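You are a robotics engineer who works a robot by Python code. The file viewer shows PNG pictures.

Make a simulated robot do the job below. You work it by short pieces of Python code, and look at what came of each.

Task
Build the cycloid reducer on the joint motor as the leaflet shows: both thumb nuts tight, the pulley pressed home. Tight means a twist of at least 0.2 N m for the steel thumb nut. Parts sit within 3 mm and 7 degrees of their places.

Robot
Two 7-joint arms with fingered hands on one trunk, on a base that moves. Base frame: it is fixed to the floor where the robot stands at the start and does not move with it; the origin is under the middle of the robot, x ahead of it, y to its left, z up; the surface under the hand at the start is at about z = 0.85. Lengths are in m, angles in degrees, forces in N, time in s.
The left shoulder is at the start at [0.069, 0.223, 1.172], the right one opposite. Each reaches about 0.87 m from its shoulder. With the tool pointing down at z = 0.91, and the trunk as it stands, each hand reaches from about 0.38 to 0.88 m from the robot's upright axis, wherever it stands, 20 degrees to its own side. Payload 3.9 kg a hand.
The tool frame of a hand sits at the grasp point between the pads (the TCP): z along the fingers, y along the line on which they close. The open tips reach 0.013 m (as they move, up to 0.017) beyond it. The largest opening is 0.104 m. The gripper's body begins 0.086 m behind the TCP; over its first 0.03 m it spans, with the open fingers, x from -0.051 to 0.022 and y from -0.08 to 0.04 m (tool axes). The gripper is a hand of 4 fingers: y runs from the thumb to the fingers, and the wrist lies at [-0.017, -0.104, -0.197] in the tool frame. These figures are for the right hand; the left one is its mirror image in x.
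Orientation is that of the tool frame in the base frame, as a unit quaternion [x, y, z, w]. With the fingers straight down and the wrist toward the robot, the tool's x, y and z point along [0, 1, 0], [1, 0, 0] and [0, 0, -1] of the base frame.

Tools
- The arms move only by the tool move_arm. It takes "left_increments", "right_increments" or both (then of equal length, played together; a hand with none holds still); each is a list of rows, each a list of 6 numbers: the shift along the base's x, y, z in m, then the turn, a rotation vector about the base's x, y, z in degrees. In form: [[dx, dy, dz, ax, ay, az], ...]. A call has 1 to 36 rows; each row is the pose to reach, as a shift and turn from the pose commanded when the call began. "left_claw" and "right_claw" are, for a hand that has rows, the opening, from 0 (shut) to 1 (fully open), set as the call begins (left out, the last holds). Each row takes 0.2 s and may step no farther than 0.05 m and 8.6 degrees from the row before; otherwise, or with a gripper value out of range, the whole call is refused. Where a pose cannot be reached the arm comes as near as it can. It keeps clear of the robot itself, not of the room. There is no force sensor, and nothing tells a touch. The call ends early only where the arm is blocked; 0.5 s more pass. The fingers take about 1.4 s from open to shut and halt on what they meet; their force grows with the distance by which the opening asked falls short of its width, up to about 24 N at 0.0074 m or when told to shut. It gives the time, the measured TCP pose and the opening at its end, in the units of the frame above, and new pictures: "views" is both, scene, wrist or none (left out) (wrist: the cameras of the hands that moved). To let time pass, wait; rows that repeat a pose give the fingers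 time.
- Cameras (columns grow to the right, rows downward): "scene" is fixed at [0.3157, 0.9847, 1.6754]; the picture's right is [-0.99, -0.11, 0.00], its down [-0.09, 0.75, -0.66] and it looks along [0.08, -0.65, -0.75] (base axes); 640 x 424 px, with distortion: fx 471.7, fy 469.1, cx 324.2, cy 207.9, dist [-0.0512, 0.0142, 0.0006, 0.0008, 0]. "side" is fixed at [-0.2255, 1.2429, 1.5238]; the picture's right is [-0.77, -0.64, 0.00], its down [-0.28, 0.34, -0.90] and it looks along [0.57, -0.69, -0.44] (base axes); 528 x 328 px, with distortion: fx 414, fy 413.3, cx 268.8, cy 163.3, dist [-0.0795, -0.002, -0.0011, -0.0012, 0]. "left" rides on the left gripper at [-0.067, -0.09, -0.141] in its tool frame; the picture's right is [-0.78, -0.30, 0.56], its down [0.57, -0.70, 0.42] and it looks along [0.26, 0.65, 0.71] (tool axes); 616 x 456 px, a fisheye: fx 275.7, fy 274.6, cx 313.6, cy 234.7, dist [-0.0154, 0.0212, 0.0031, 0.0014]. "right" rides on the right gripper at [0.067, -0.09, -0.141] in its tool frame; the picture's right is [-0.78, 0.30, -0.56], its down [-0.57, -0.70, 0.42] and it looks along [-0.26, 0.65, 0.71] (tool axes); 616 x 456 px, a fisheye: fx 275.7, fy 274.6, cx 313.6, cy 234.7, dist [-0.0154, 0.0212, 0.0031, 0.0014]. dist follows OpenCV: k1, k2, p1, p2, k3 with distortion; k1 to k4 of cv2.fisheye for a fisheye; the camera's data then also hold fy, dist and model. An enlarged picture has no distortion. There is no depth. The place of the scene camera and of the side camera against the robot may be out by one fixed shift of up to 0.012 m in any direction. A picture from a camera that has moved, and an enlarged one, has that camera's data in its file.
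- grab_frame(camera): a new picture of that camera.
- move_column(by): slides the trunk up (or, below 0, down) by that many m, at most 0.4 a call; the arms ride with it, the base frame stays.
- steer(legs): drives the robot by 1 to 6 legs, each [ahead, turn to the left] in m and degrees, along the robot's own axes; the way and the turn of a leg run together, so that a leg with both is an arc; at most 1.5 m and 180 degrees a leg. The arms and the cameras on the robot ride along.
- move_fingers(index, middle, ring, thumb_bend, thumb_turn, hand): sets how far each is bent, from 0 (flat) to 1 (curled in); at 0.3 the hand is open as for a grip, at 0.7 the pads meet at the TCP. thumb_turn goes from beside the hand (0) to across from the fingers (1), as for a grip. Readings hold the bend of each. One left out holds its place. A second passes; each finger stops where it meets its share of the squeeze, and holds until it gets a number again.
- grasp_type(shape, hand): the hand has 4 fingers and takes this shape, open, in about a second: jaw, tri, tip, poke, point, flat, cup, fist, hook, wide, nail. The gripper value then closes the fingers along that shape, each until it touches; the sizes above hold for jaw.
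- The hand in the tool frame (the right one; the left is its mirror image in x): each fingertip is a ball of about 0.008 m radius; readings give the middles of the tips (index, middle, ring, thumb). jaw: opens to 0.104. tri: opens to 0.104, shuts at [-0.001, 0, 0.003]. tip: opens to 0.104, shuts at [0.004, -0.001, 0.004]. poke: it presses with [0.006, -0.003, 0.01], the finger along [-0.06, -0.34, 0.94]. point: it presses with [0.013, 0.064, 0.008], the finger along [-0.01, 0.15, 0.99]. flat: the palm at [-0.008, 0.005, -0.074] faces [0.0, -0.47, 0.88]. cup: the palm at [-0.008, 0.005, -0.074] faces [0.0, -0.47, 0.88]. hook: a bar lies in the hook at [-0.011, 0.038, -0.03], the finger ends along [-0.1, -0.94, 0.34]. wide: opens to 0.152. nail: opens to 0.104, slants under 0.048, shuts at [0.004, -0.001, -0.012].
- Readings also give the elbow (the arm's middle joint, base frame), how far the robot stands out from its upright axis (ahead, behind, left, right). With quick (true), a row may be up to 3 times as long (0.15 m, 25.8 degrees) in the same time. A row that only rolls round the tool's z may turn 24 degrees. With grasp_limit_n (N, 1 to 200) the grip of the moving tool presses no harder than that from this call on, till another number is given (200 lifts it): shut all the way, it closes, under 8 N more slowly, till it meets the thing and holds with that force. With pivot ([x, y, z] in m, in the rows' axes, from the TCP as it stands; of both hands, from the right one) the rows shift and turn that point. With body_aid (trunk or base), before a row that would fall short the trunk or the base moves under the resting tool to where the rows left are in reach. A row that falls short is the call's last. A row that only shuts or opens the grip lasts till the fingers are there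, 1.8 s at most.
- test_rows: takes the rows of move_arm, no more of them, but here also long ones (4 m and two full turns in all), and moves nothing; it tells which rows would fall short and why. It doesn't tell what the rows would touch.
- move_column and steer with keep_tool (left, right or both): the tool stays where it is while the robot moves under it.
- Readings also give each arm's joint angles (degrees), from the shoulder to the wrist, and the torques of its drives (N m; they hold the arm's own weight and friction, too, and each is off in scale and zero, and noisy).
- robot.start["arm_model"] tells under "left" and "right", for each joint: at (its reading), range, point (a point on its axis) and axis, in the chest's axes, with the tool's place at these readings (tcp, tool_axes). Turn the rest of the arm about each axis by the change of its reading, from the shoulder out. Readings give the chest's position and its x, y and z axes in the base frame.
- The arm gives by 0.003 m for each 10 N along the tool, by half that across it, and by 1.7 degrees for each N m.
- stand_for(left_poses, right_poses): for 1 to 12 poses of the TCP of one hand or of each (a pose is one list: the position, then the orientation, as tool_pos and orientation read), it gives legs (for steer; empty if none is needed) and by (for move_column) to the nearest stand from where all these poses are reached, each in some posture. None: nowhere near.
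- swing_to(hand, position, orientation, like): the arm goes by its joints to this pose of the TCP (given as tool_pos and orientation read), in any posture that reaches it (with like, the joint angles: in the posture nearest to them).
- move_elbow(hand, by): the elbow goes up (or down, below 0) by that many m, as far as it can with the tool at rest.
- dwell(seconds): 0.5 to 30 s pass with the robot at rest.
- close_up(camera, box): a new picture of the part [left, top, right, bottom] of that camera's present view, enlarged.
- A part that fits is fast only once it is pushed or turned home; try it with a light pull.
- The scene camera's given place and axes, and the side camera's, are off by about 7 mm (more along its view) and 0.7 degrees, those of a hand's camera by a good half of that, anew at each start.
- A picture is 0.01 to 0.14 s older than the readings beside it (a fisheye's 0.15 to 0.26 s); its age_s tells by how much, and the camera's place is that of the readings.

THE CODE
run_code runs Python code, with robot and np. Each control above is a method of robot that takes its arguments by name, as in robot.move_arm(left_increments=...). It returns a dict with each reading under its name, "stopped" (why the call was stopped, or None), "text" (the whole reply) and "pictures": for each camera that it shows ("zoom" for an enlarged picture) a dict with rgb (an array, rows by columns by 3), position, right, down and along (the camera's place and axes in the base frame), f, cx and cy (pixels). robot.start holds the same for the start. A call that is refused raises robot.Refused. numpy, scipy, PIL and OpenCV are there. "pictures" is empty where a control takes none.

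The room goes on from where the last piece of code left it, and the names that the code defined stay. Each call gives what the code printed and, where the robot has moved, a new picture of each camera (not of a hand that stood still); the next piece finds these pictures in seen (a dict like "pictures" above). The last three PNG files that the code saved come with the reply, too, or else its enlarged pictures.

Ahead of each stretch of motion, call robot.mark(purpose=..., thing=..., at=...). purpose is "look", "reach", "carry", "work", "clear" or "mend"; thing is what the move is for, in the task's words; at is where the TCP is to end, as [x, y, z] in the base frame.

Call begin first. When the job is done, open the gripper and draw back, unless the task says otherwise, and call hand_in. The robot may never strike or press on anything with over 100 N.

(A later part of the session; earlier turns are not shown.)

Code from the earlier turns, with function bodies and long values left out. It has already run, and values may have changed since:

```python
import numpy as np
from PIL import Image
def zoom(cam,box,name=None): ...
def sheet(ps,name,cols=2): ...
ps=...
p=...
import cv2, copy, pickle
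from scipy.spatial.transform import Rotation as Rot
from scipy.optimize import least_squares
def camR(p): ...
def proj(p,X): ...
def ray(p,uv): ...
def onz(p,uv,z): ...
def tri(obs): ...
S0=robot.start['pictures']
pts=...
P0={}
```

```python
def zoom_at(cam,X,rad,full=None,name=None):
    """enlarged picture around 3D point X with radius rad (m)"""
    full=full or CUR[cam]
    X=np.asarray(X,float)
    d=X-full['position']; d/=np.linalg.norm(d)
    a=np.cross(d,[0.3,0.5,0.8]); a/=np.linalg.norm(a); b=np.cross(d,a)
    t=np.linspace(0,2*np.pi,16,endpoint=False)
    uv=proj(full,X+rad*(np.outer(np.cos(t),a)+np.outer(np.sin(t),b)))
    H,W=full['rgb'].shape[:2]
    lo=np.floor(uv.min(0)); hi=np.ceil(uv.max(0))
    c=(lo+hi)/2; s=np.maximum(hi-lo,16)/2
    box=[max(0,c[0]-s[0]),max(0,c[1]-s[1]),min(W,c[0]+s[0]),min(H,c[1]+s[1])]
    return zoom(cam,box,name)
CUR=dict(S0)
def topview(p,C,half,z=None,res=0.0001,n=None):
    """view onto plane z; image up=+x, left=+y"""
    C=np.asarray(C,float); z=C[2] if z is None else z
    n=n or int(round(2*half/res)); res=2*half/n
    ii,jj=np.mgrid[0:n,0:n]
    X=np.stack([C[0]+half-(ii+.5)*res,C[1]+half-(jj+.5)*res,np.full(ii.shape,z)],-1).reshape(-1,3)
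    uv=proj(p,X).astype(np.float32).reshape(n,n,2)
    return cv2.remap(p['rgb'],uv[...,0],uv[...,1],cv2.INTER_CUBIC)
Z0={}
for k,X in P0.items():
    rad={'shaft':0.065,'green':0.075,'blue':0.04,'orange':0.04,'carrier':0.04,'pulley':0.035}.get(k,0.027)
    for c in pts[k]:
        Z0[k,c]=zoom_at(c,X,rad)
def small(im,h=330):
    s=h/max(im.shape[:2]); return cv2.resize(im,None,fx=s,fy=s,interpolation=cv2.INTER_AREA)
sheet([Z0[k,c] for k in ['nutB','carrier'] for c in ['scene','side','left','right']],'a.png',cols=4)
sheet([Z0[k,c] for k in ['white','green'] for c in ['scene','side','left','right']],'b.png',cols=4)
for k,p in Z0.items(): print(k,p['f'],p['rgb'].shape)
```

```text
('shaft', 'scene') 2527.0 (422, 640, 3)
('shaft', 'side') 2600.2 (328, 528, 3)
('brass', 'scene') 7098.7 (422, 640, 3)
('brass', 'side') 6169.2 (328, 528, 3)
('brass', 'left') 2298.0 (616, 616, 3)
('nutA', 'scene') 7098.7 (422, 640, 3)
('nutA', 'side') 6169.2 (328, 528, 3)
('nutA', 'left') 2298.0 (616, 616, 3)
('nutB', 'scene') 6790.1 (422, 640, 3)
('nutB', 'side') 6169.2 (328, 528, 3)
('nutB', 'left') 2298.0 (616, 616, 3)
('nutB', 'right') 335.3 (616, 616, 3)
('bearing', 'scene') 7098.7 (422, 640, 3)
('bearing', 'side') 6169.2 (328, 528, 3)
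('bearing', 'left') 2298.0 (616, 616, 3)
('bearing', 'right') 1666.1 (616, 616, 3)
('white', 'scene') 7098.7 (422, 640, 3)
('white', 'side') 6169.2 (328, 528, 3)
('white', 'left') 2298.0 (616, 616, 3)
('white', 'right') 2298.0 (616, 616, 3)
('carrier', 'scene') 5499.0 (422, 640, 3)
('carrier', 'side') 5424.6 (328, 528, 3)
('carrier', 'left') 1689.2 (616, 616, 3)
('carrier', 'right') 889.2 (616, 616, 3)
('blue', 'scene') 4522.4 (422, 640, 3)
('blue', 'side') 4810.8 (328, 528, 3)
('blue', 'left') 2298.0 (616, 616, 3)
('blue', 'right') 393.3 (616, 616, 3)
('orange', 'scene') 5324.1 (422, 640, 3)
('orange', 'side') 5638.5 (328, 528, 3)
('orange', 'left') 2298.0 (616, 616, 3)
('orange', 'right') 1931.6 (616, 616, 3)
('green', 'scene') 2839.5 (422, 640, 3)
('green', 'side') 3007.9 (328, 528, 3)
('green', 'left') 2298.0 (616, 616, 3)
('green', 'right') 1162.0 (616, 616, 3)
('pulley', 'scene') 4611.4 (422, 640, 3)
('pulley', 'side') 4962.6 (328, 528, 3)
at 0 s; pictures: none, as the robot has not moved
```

View /workdir/runs/start0/a.png

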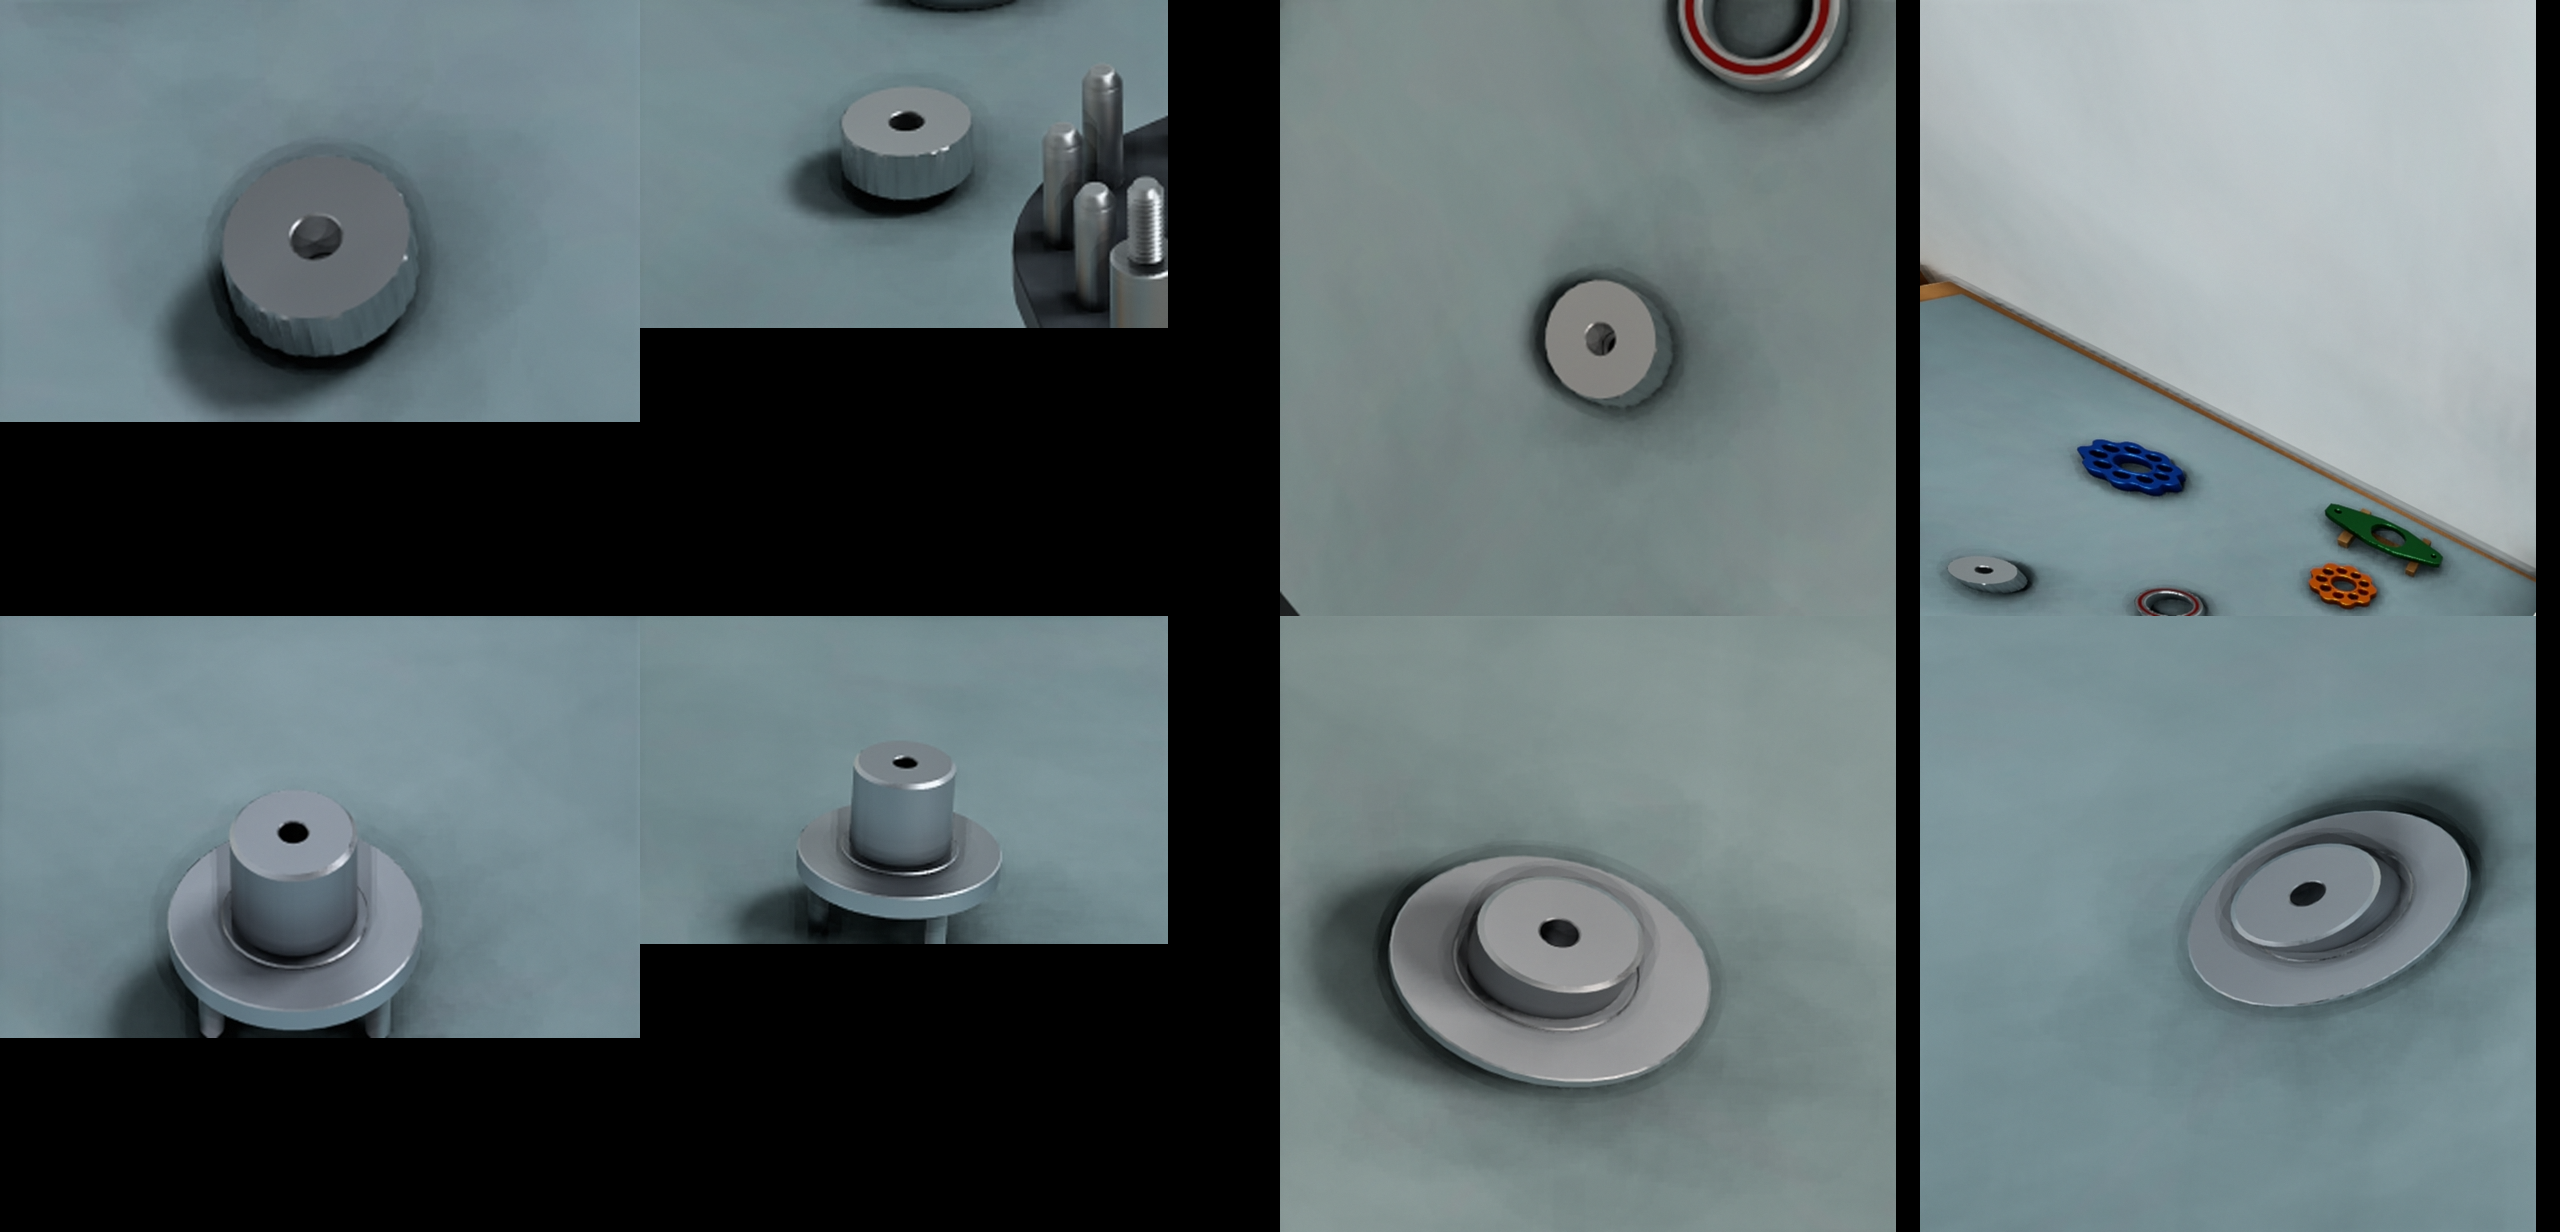

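View /workdir/runs/start0/b.png

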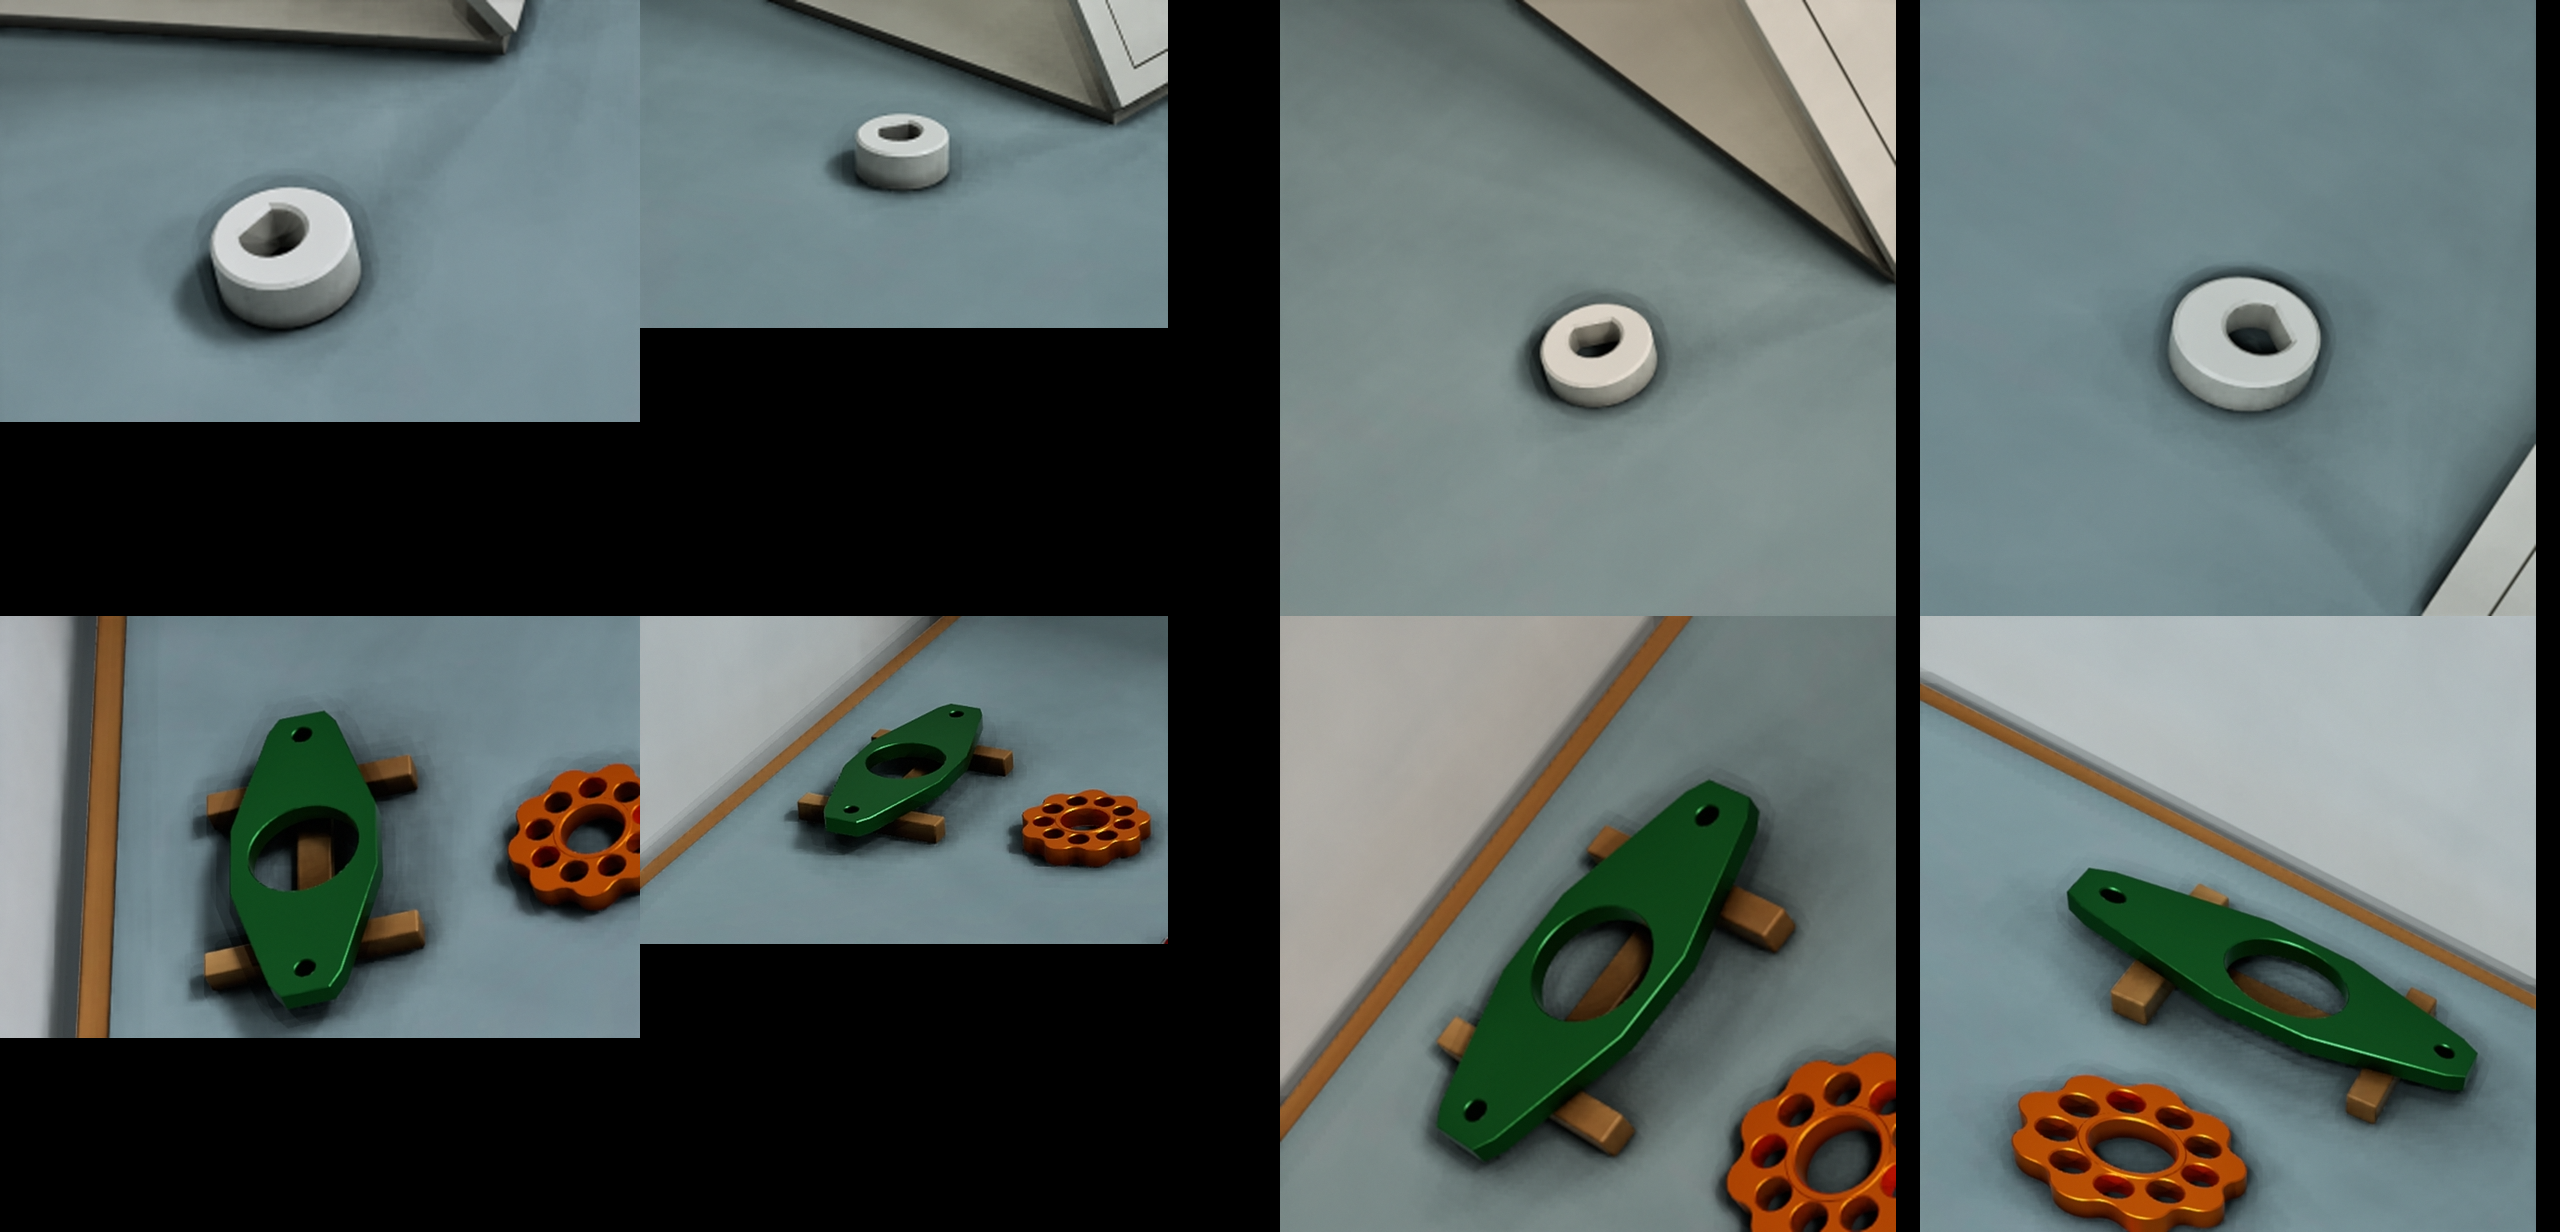

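```python
Z0['shaft','left']=zoom('left',[335,355,415,435])
sheet([Z0[k,c] for k in ['shaft','nutA','brass'] for c in ['scene','side','left']],'a.png',cols=3)
sheet([Z0[k,c] for k in ['bearing','orange'] for c in ['scene','side','left','right']],'b.png',cols=4)
Image.fromarray(S0['left']['rgb']).save('c.png')
print(1)
```

```text
1
at 0 s; pictures: a.png, c.png
```

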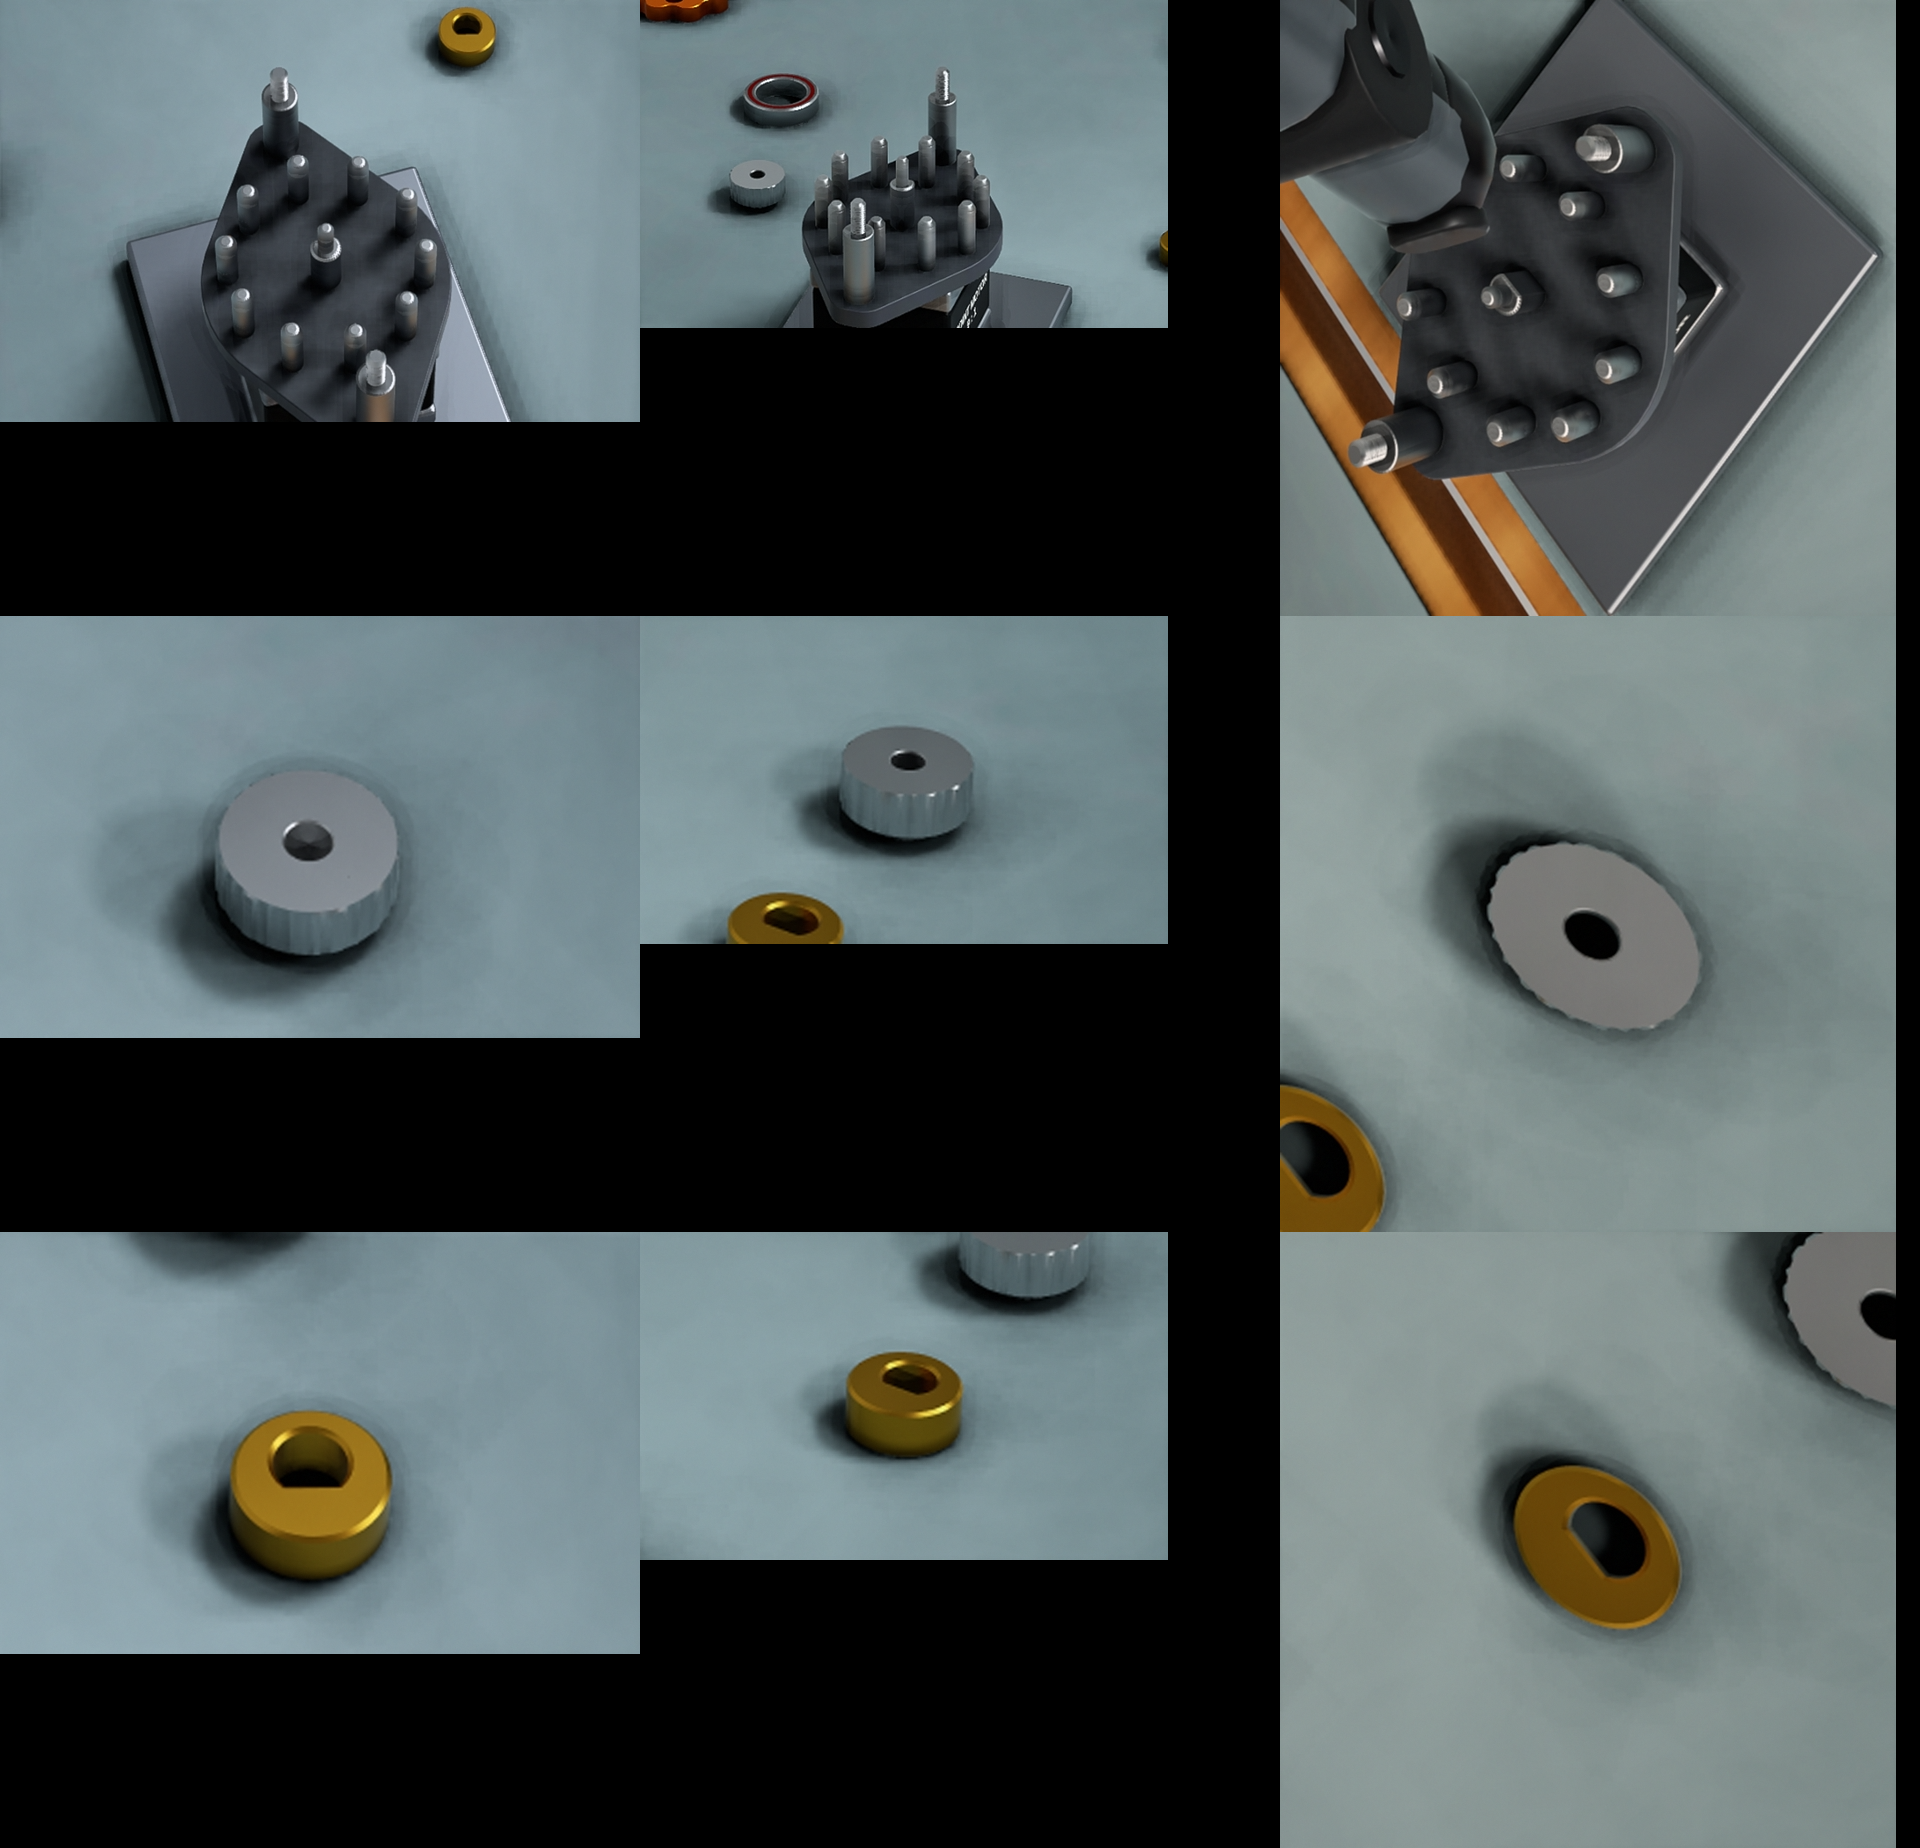

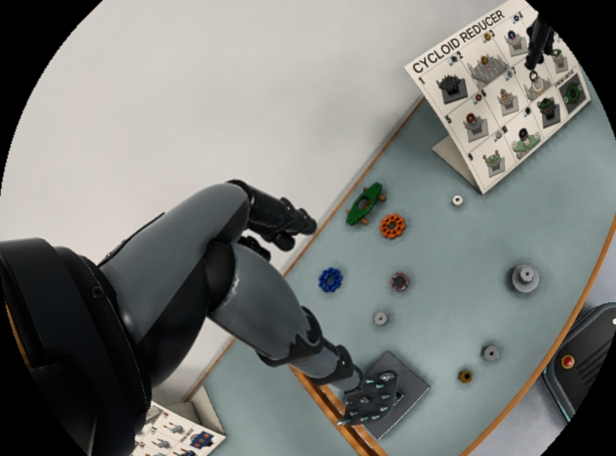

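View /workdir/runs/start0/a.png

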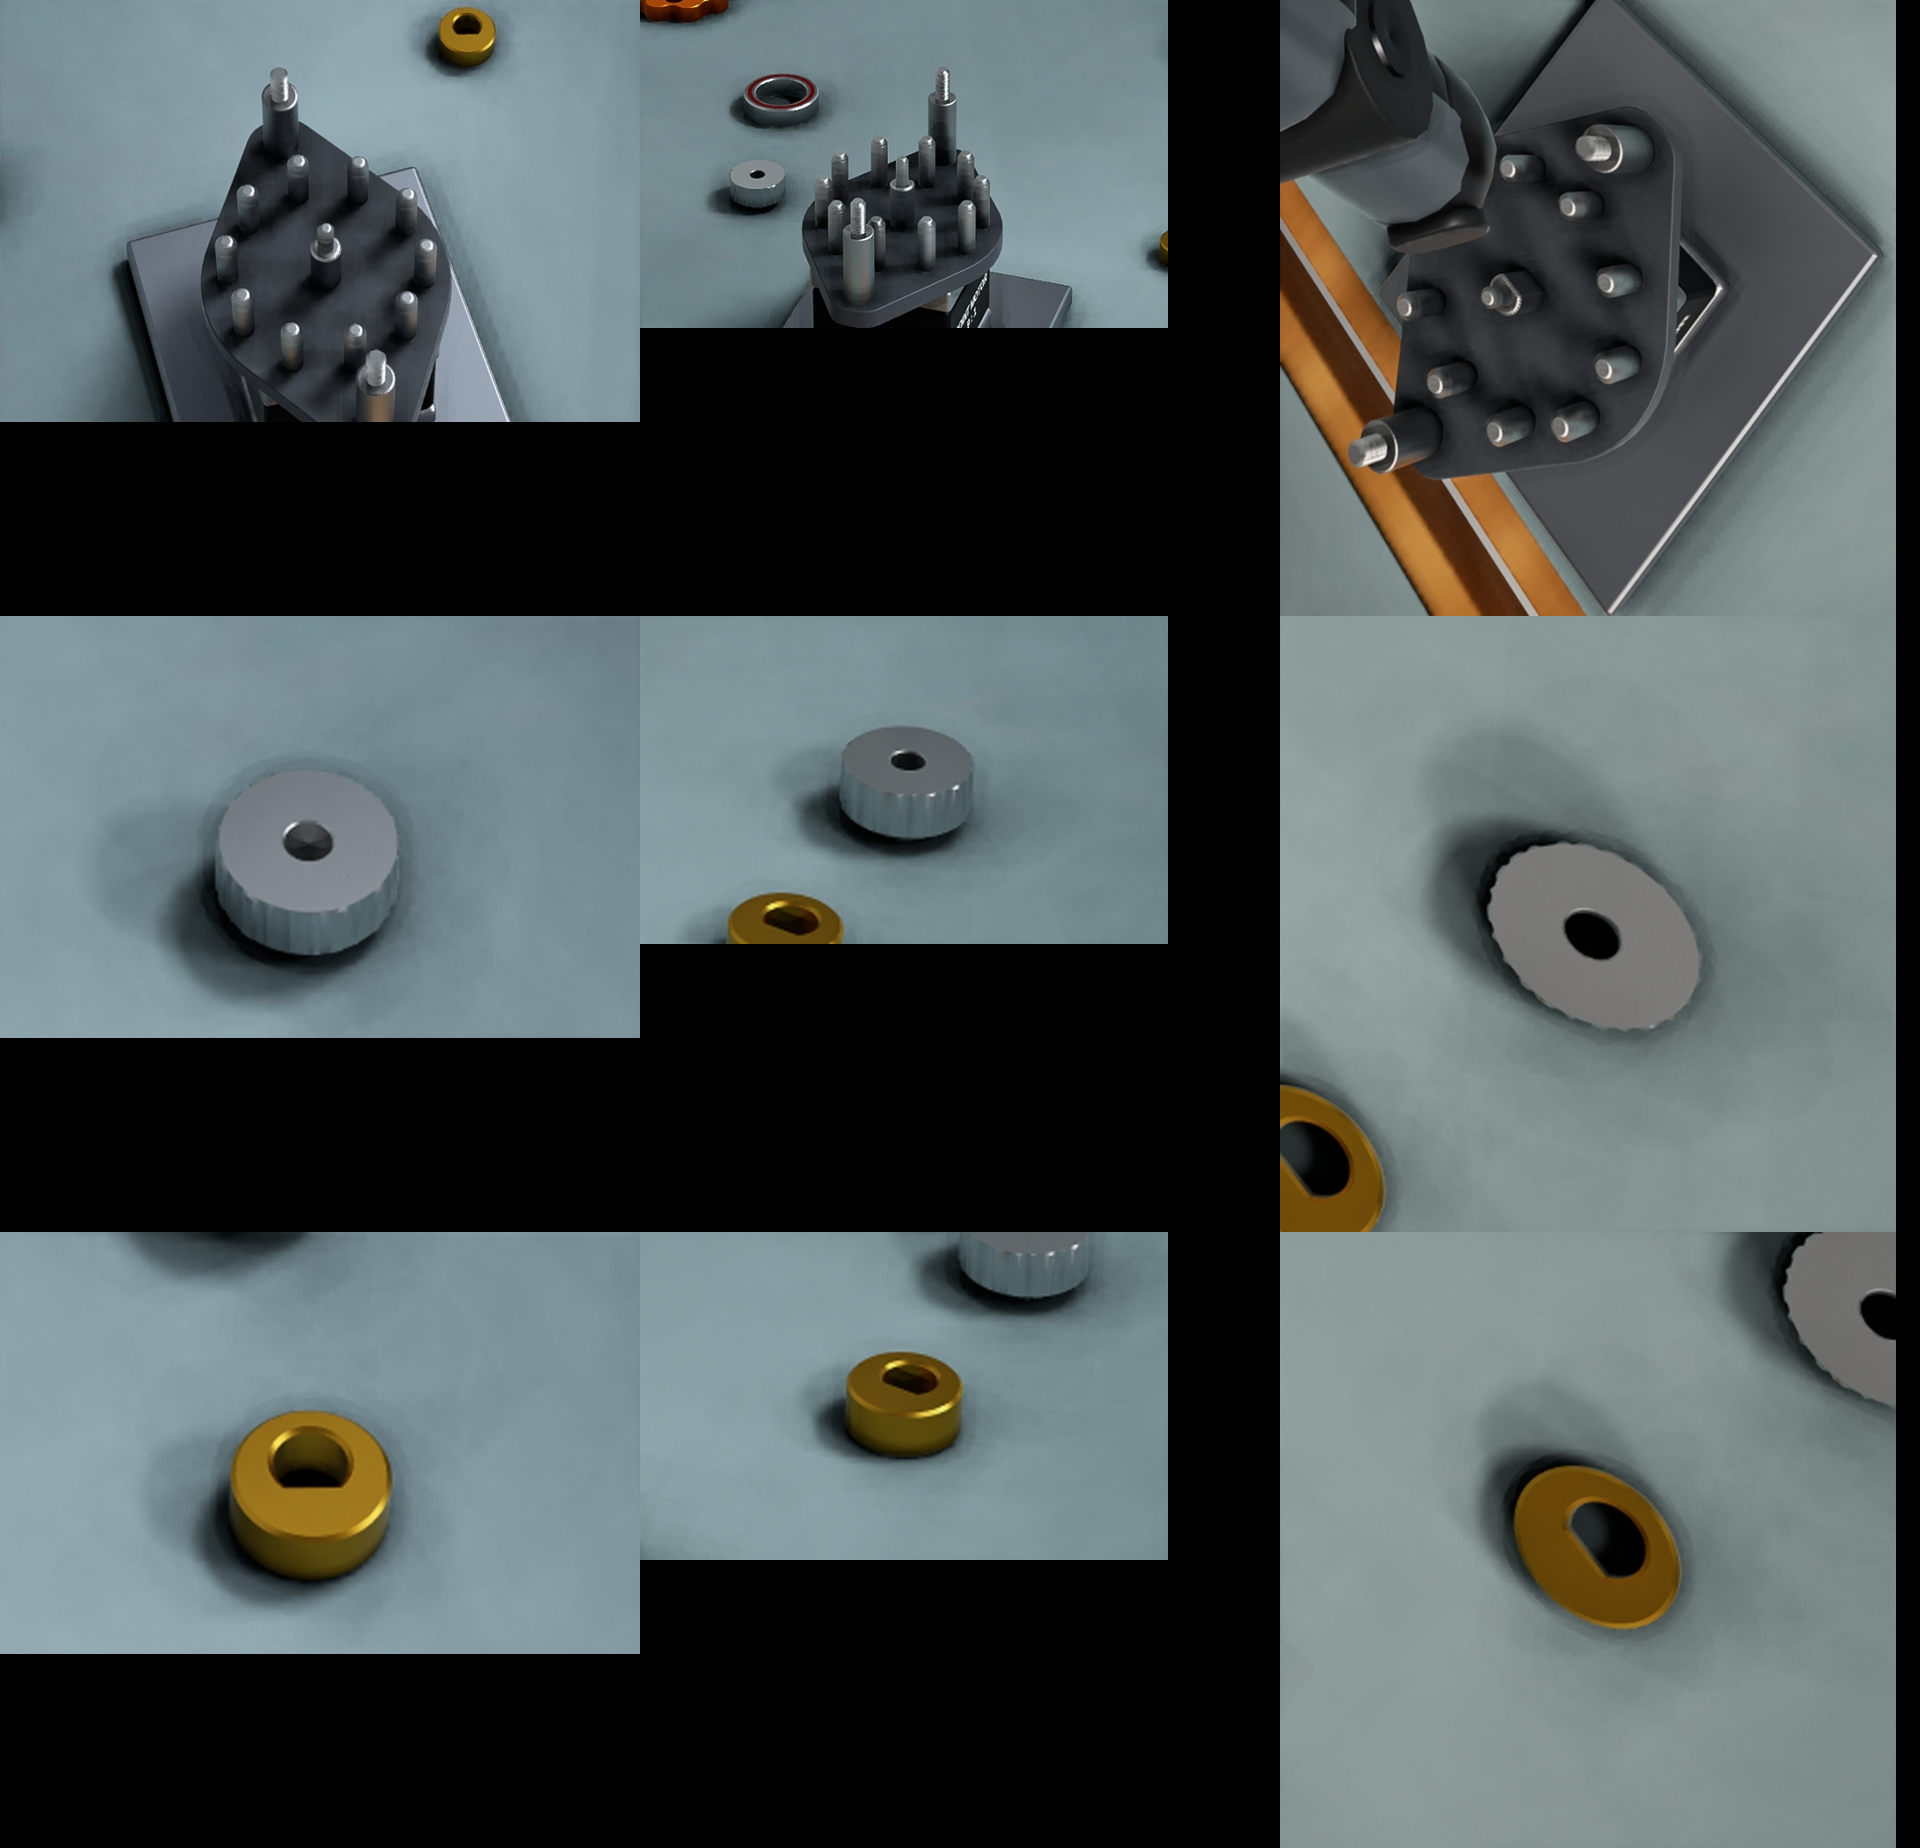

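View /workdir/runs/start0/b.png

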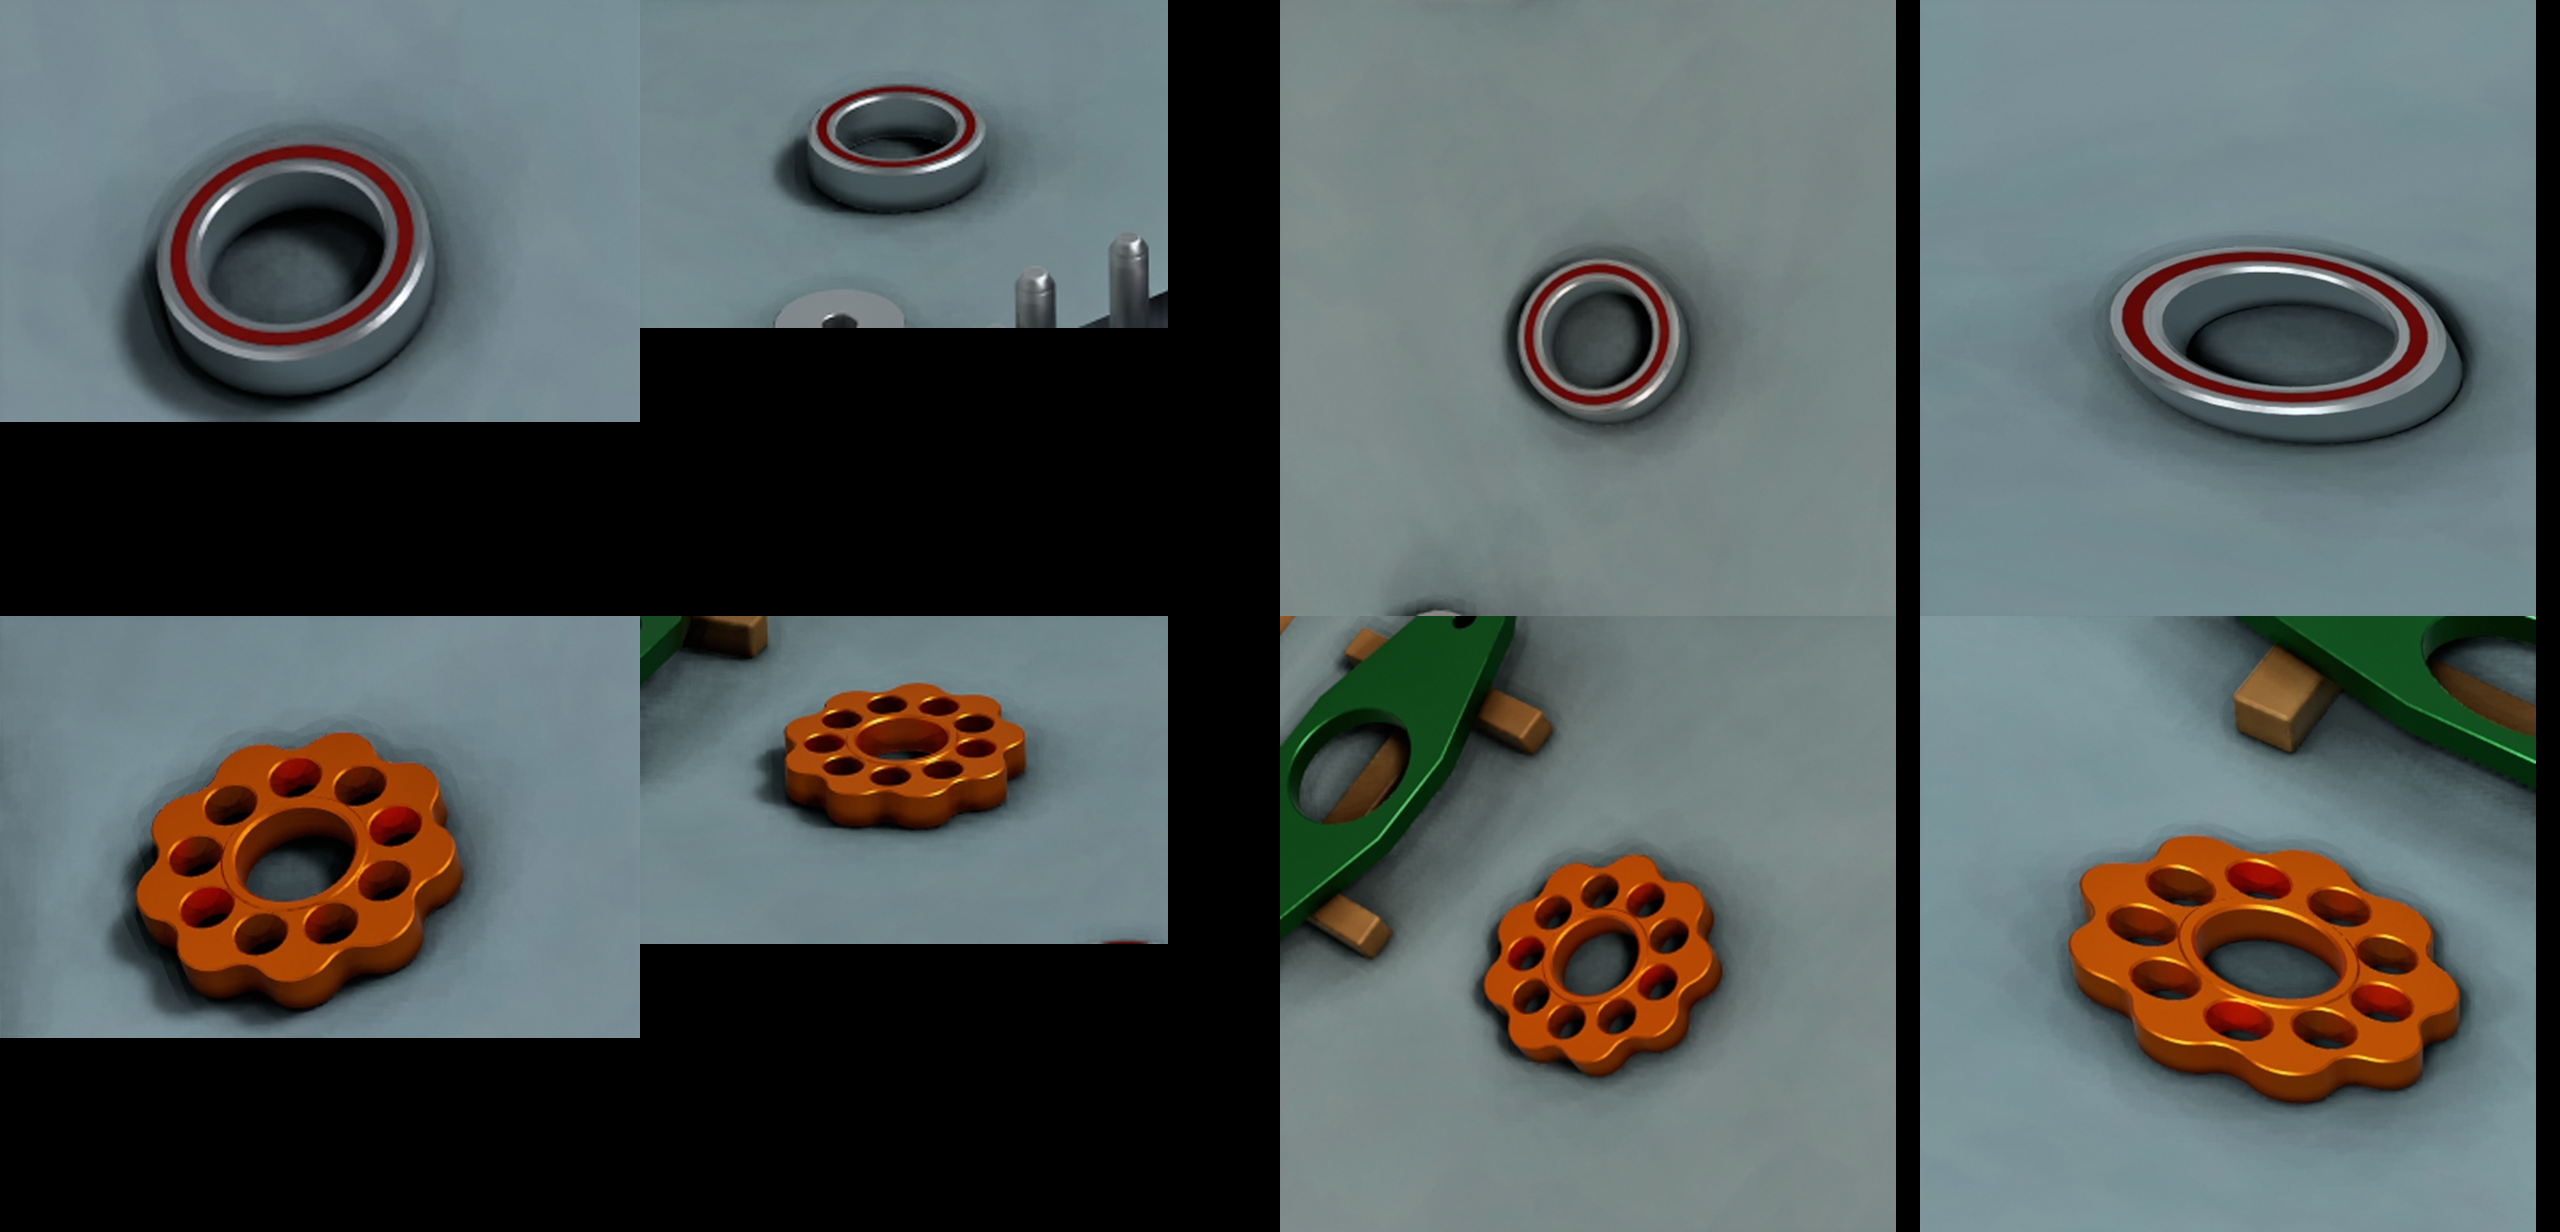

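```python
OBS=[]
def add(p,cam,name,uv,sig=1.0): OBS.append((p,cam,name,np.array(uv,float),sig))
def addz(k,name,**kw):
    for c,uv in kw.items(): add(Z0[k,c],c,name,uv,1.0 if Z0[k,c]['f']<4000 else 1.5)
addz('nutB','nutB',scene=(316,236),side=(266.5,121),left=(320.5,339),right=(63.5,569.5))
addz('carrier','carrier',scene=(293,216),side=(265,146.5),left=(279.5,316.5),right=(387.5,277.5))
addz('green','g1',scene=(302,118),side=(316.5,97.5),left=(427,198.5),right=(524,435))
addz('green','g2',scene=(304.5,351.5),side=(211.5,192.5),left=(195.5,493.5),right=(193,279))
addz('white','white',scene=(282.5,236),side=(262,133.5),left=(317,344.5),right=(326,331))
addz('nutA','nutA',scene=(308,224),side=(268,144.5),left=(312.5,318))
addz('brass','brass',scene=(311,241),side=(264.5,150),left=(317.5,315))
addz('bearing','bearing',scene=(292,244),side=(256.5,126),left=(317,334),right=(354,325))
addz('orange','orange',scene=(295.5,238),side=(262,120),left=(315.5,340),right=(348,335))
sc=[(298.5,160),(359.5,161),(407.5,193),(427.5,244),(408,296.5),(356,329),(290.5,328),(242,294),(225.5,241),(246.5,190)]
sd=[(927,138.5),(966,154.5),(982,179),(966.5,203.5),(926.5,219),(877,219),(836.5,203),(823,180.5),(839.5,156),(879.5,139.5)]
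lf=[(1569,205),(1606,283),(1604,370),(1560,429),(1495,432),(1436,383),(1405,305),None,None,(1508,167)]
for i in range(10):
    kw=dict(scene=sc[i],side=(sd[i][0]-640,sd[i][1]))
    if lf[i]: kw['left']=(lf[i][0]-1280,lf[i][1])
    addz('shaft','pin%d'%i,**kw)
addz('shaft','tip',scene=(325.5,228.5),side=(262,159),left=(208,297))
addz('shaft','stud1',scene=(279,73),side=(303,69.5),left=(304,149))
addz('shaft','stud2',scene=(375.5,356),side=(218.5,201.5),left=(77,453))
CORR={c:np.zeros(6) for c in ['scene','side','left','right']}
def fix(p,cam,corr=None):
    c=CORR[cam] if corr is None else corr
    R=camR(p); q=dict(p); R2=R@Rot.from_rotvec(c[:3]).as_matrix()
    q['position']=p['position']+R@c[3:]; q['right'],q['down'],q['along']=R2.T
    return q
PTS={}
def BA(level=(),verbose=True):
    names=sorted({o[2] for o in OBS}); cams=list(CORR)
    for n in names:
        if n not in PTS: PTS[n]=tri([(fix(o[0],o[1]),o[3]) for o in OBS if o[2]==n])[0]
    x0=np.r_[np.concatenate([CORR[c] for c in cams]),np.concatenate([PTS[n] for n in names])]
    def res(x):
        C={c:x[6*i:6*i+6] for i,c in enumerate(cams)}; P={n:x[24+3*i:27+3*i] for i,n in enumerate(names)}
        r=[]; cache={}
        for p,c,n,uv,s in OBS:
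            if id(p) not in cache: cache[id(p)]=fix(p,c,C[c])
            r.append((proj(cache[id(p)],P[n])[0]-uv)/s)
        for c in cams:
            hand=c in('left','right')
            r.append(C[c][:3]/np.radians(0.3 if hand else 0.5)); r.append(C[c][3:]/(0.0025 if hand else 0.009))
        for g in level:
            z=np.array([P[n][2] for n in g]); r.append((z-z.mean())/0.0002)
        return np.concatenate(r)
    s=least_squares(res,x0,x_scale=0.001,loss='soft_l1',f_scale=2)
    for i,c in enumerate(cams): CORR[c]=s.x[6*i:6*i+6]
    for i,n in enumerate(names): PTS[n]=s.x[24+3*i:27+3*i]
    r=res(s.x)[:2*len(OBS)].reshape(-1,2)
    if verbose:
        print('rms',np.sqrt((r**2).mean()))
        for o,e in zip(OBS,r):
            if np.linalg.norm(e)>2.5: print(' bad',o[1],o[2],e)
        for c in cams: print(c,np.degrees(CORR[c][:3]),CORR[c][3:]*1000)
    return s
LEV=[['pin%d'%i for i in range(10)],['stud1','stud2'],['nutA','nutB'],['g1','g2'],['brass','white']]
s=BA(LEV)
for n,X in PTS.items(): print(n,X)
```

```text
rms 0.46221329125038324
scene [0.088  0.1353 0.9179] [1.903  6.8837 9.6793]
side [-0.1964  0.029  -0.2618] [-1.0839 10.4298 -1.7287]
left [ 0.1824 -0.2007  0.2501] [-0.948  -2.9749 -2.6574]
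right [ 0.1833  0.0214 -0.4395] [-2.0962  0.34    0.9569]
bearing [0.5493 0.4468 0.8572]
brass [0.3201 0.425  0.8567]
carrier [0.4034 0.2469 0.8946]
g1 [0.786  0.3709 0.8651]
g2 [0.7484 0.4705 0.8651]
nutA [0.3319 0.3675 0.8608]
nutB [0.501  0.5144 0.8608]
orange [0.6711 0.3968 0.8569]
pin0 [0.3718 0.5436 0.9457]
pin1 [0.3517 0.5424 0.9457]
pin2 [0.3347 0.5529 0.9457]
pin3 [0.3271 0.5713 0.9458]
pin4 [0.3319 0.5903 0.9458]
pin5 [0.3473 0.603  0.9458]
pin6 [0.3674 0.6046 0.9457]
pin7 [0.384  0.5945 0.9456]
pin8 [0.3915 0.5762 0.9456]
pin9 [0.3871 0.5567 0.9457]
stud1 [0.3796 0.5246 0.9672]
stud2 [0.3393 0.6225 0.9671]
tip [0.3596 0.5737 0.9549]
white [0.6231 0.2474 0.8567]
at 0 s; pictures: none, as the robot has not moved
```

```python
def tv(p,cam,C,half,z=None,n=400,grid=0.005):
    im=topview(fix(p,cam),C,half,z,n=n).copy()
    if grid:
        ov=im.copy(); k=int(half/grid)
        for i in range(-k,k+1):
            u=int(round(n/2-0.5+i*grid/half*n/2)); col=(255,255,0) if i==0 else (255,255,255)
            cv2.line(ov,(u,0),(u,n),col,1); cv2.line(ov,(0,u),(n,u),col,1)
        im=cv2.addWeighted(im,0.75,ov,0.25,0)
    return im
ims=[tv(Z0[k,c],c,PTS[k],0.016) for k,c in [('brass','left'),('brass','scene'),('white','scene'),('white','right'),('nutA','left'),('bearing','left')]]
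sheet(ims,'a.png',cols=3)
Z0['shaft2','left']=zoom_at('left',PTS['tip'],0.015)
Z0['shaft2','scene']=zoom_at('scene',[0.3628,0.5689,0.9564],0.018)
Z0['shaft2','side']=zoom_at('side',[0.3628,0.5689,0.9564],0.018)
ims=[tv(Z0['shaft2',c],c,PTS['tip'],0.012,z=0.9435) for c in ['left','scene','side']]
sheet(ims,'b.png',cols=3)
X=tri([(fix(Z0['blue',c],c),np.array(Z0['blue',c]['rgb'].shape[1::-1])/2) for c in ['scene','left']])
ims=[tv(Z0['orange','left'],'left',PTS['orange'],0.035,n=600),tv(Z0['blue','scene'],'scene',[0.649,0.582,0.8569],0.035,n=600)]
sheet(ims,'c.png',cols=2)
```

```text
at 0 s; pictures: a.png, b.png, c.png
```

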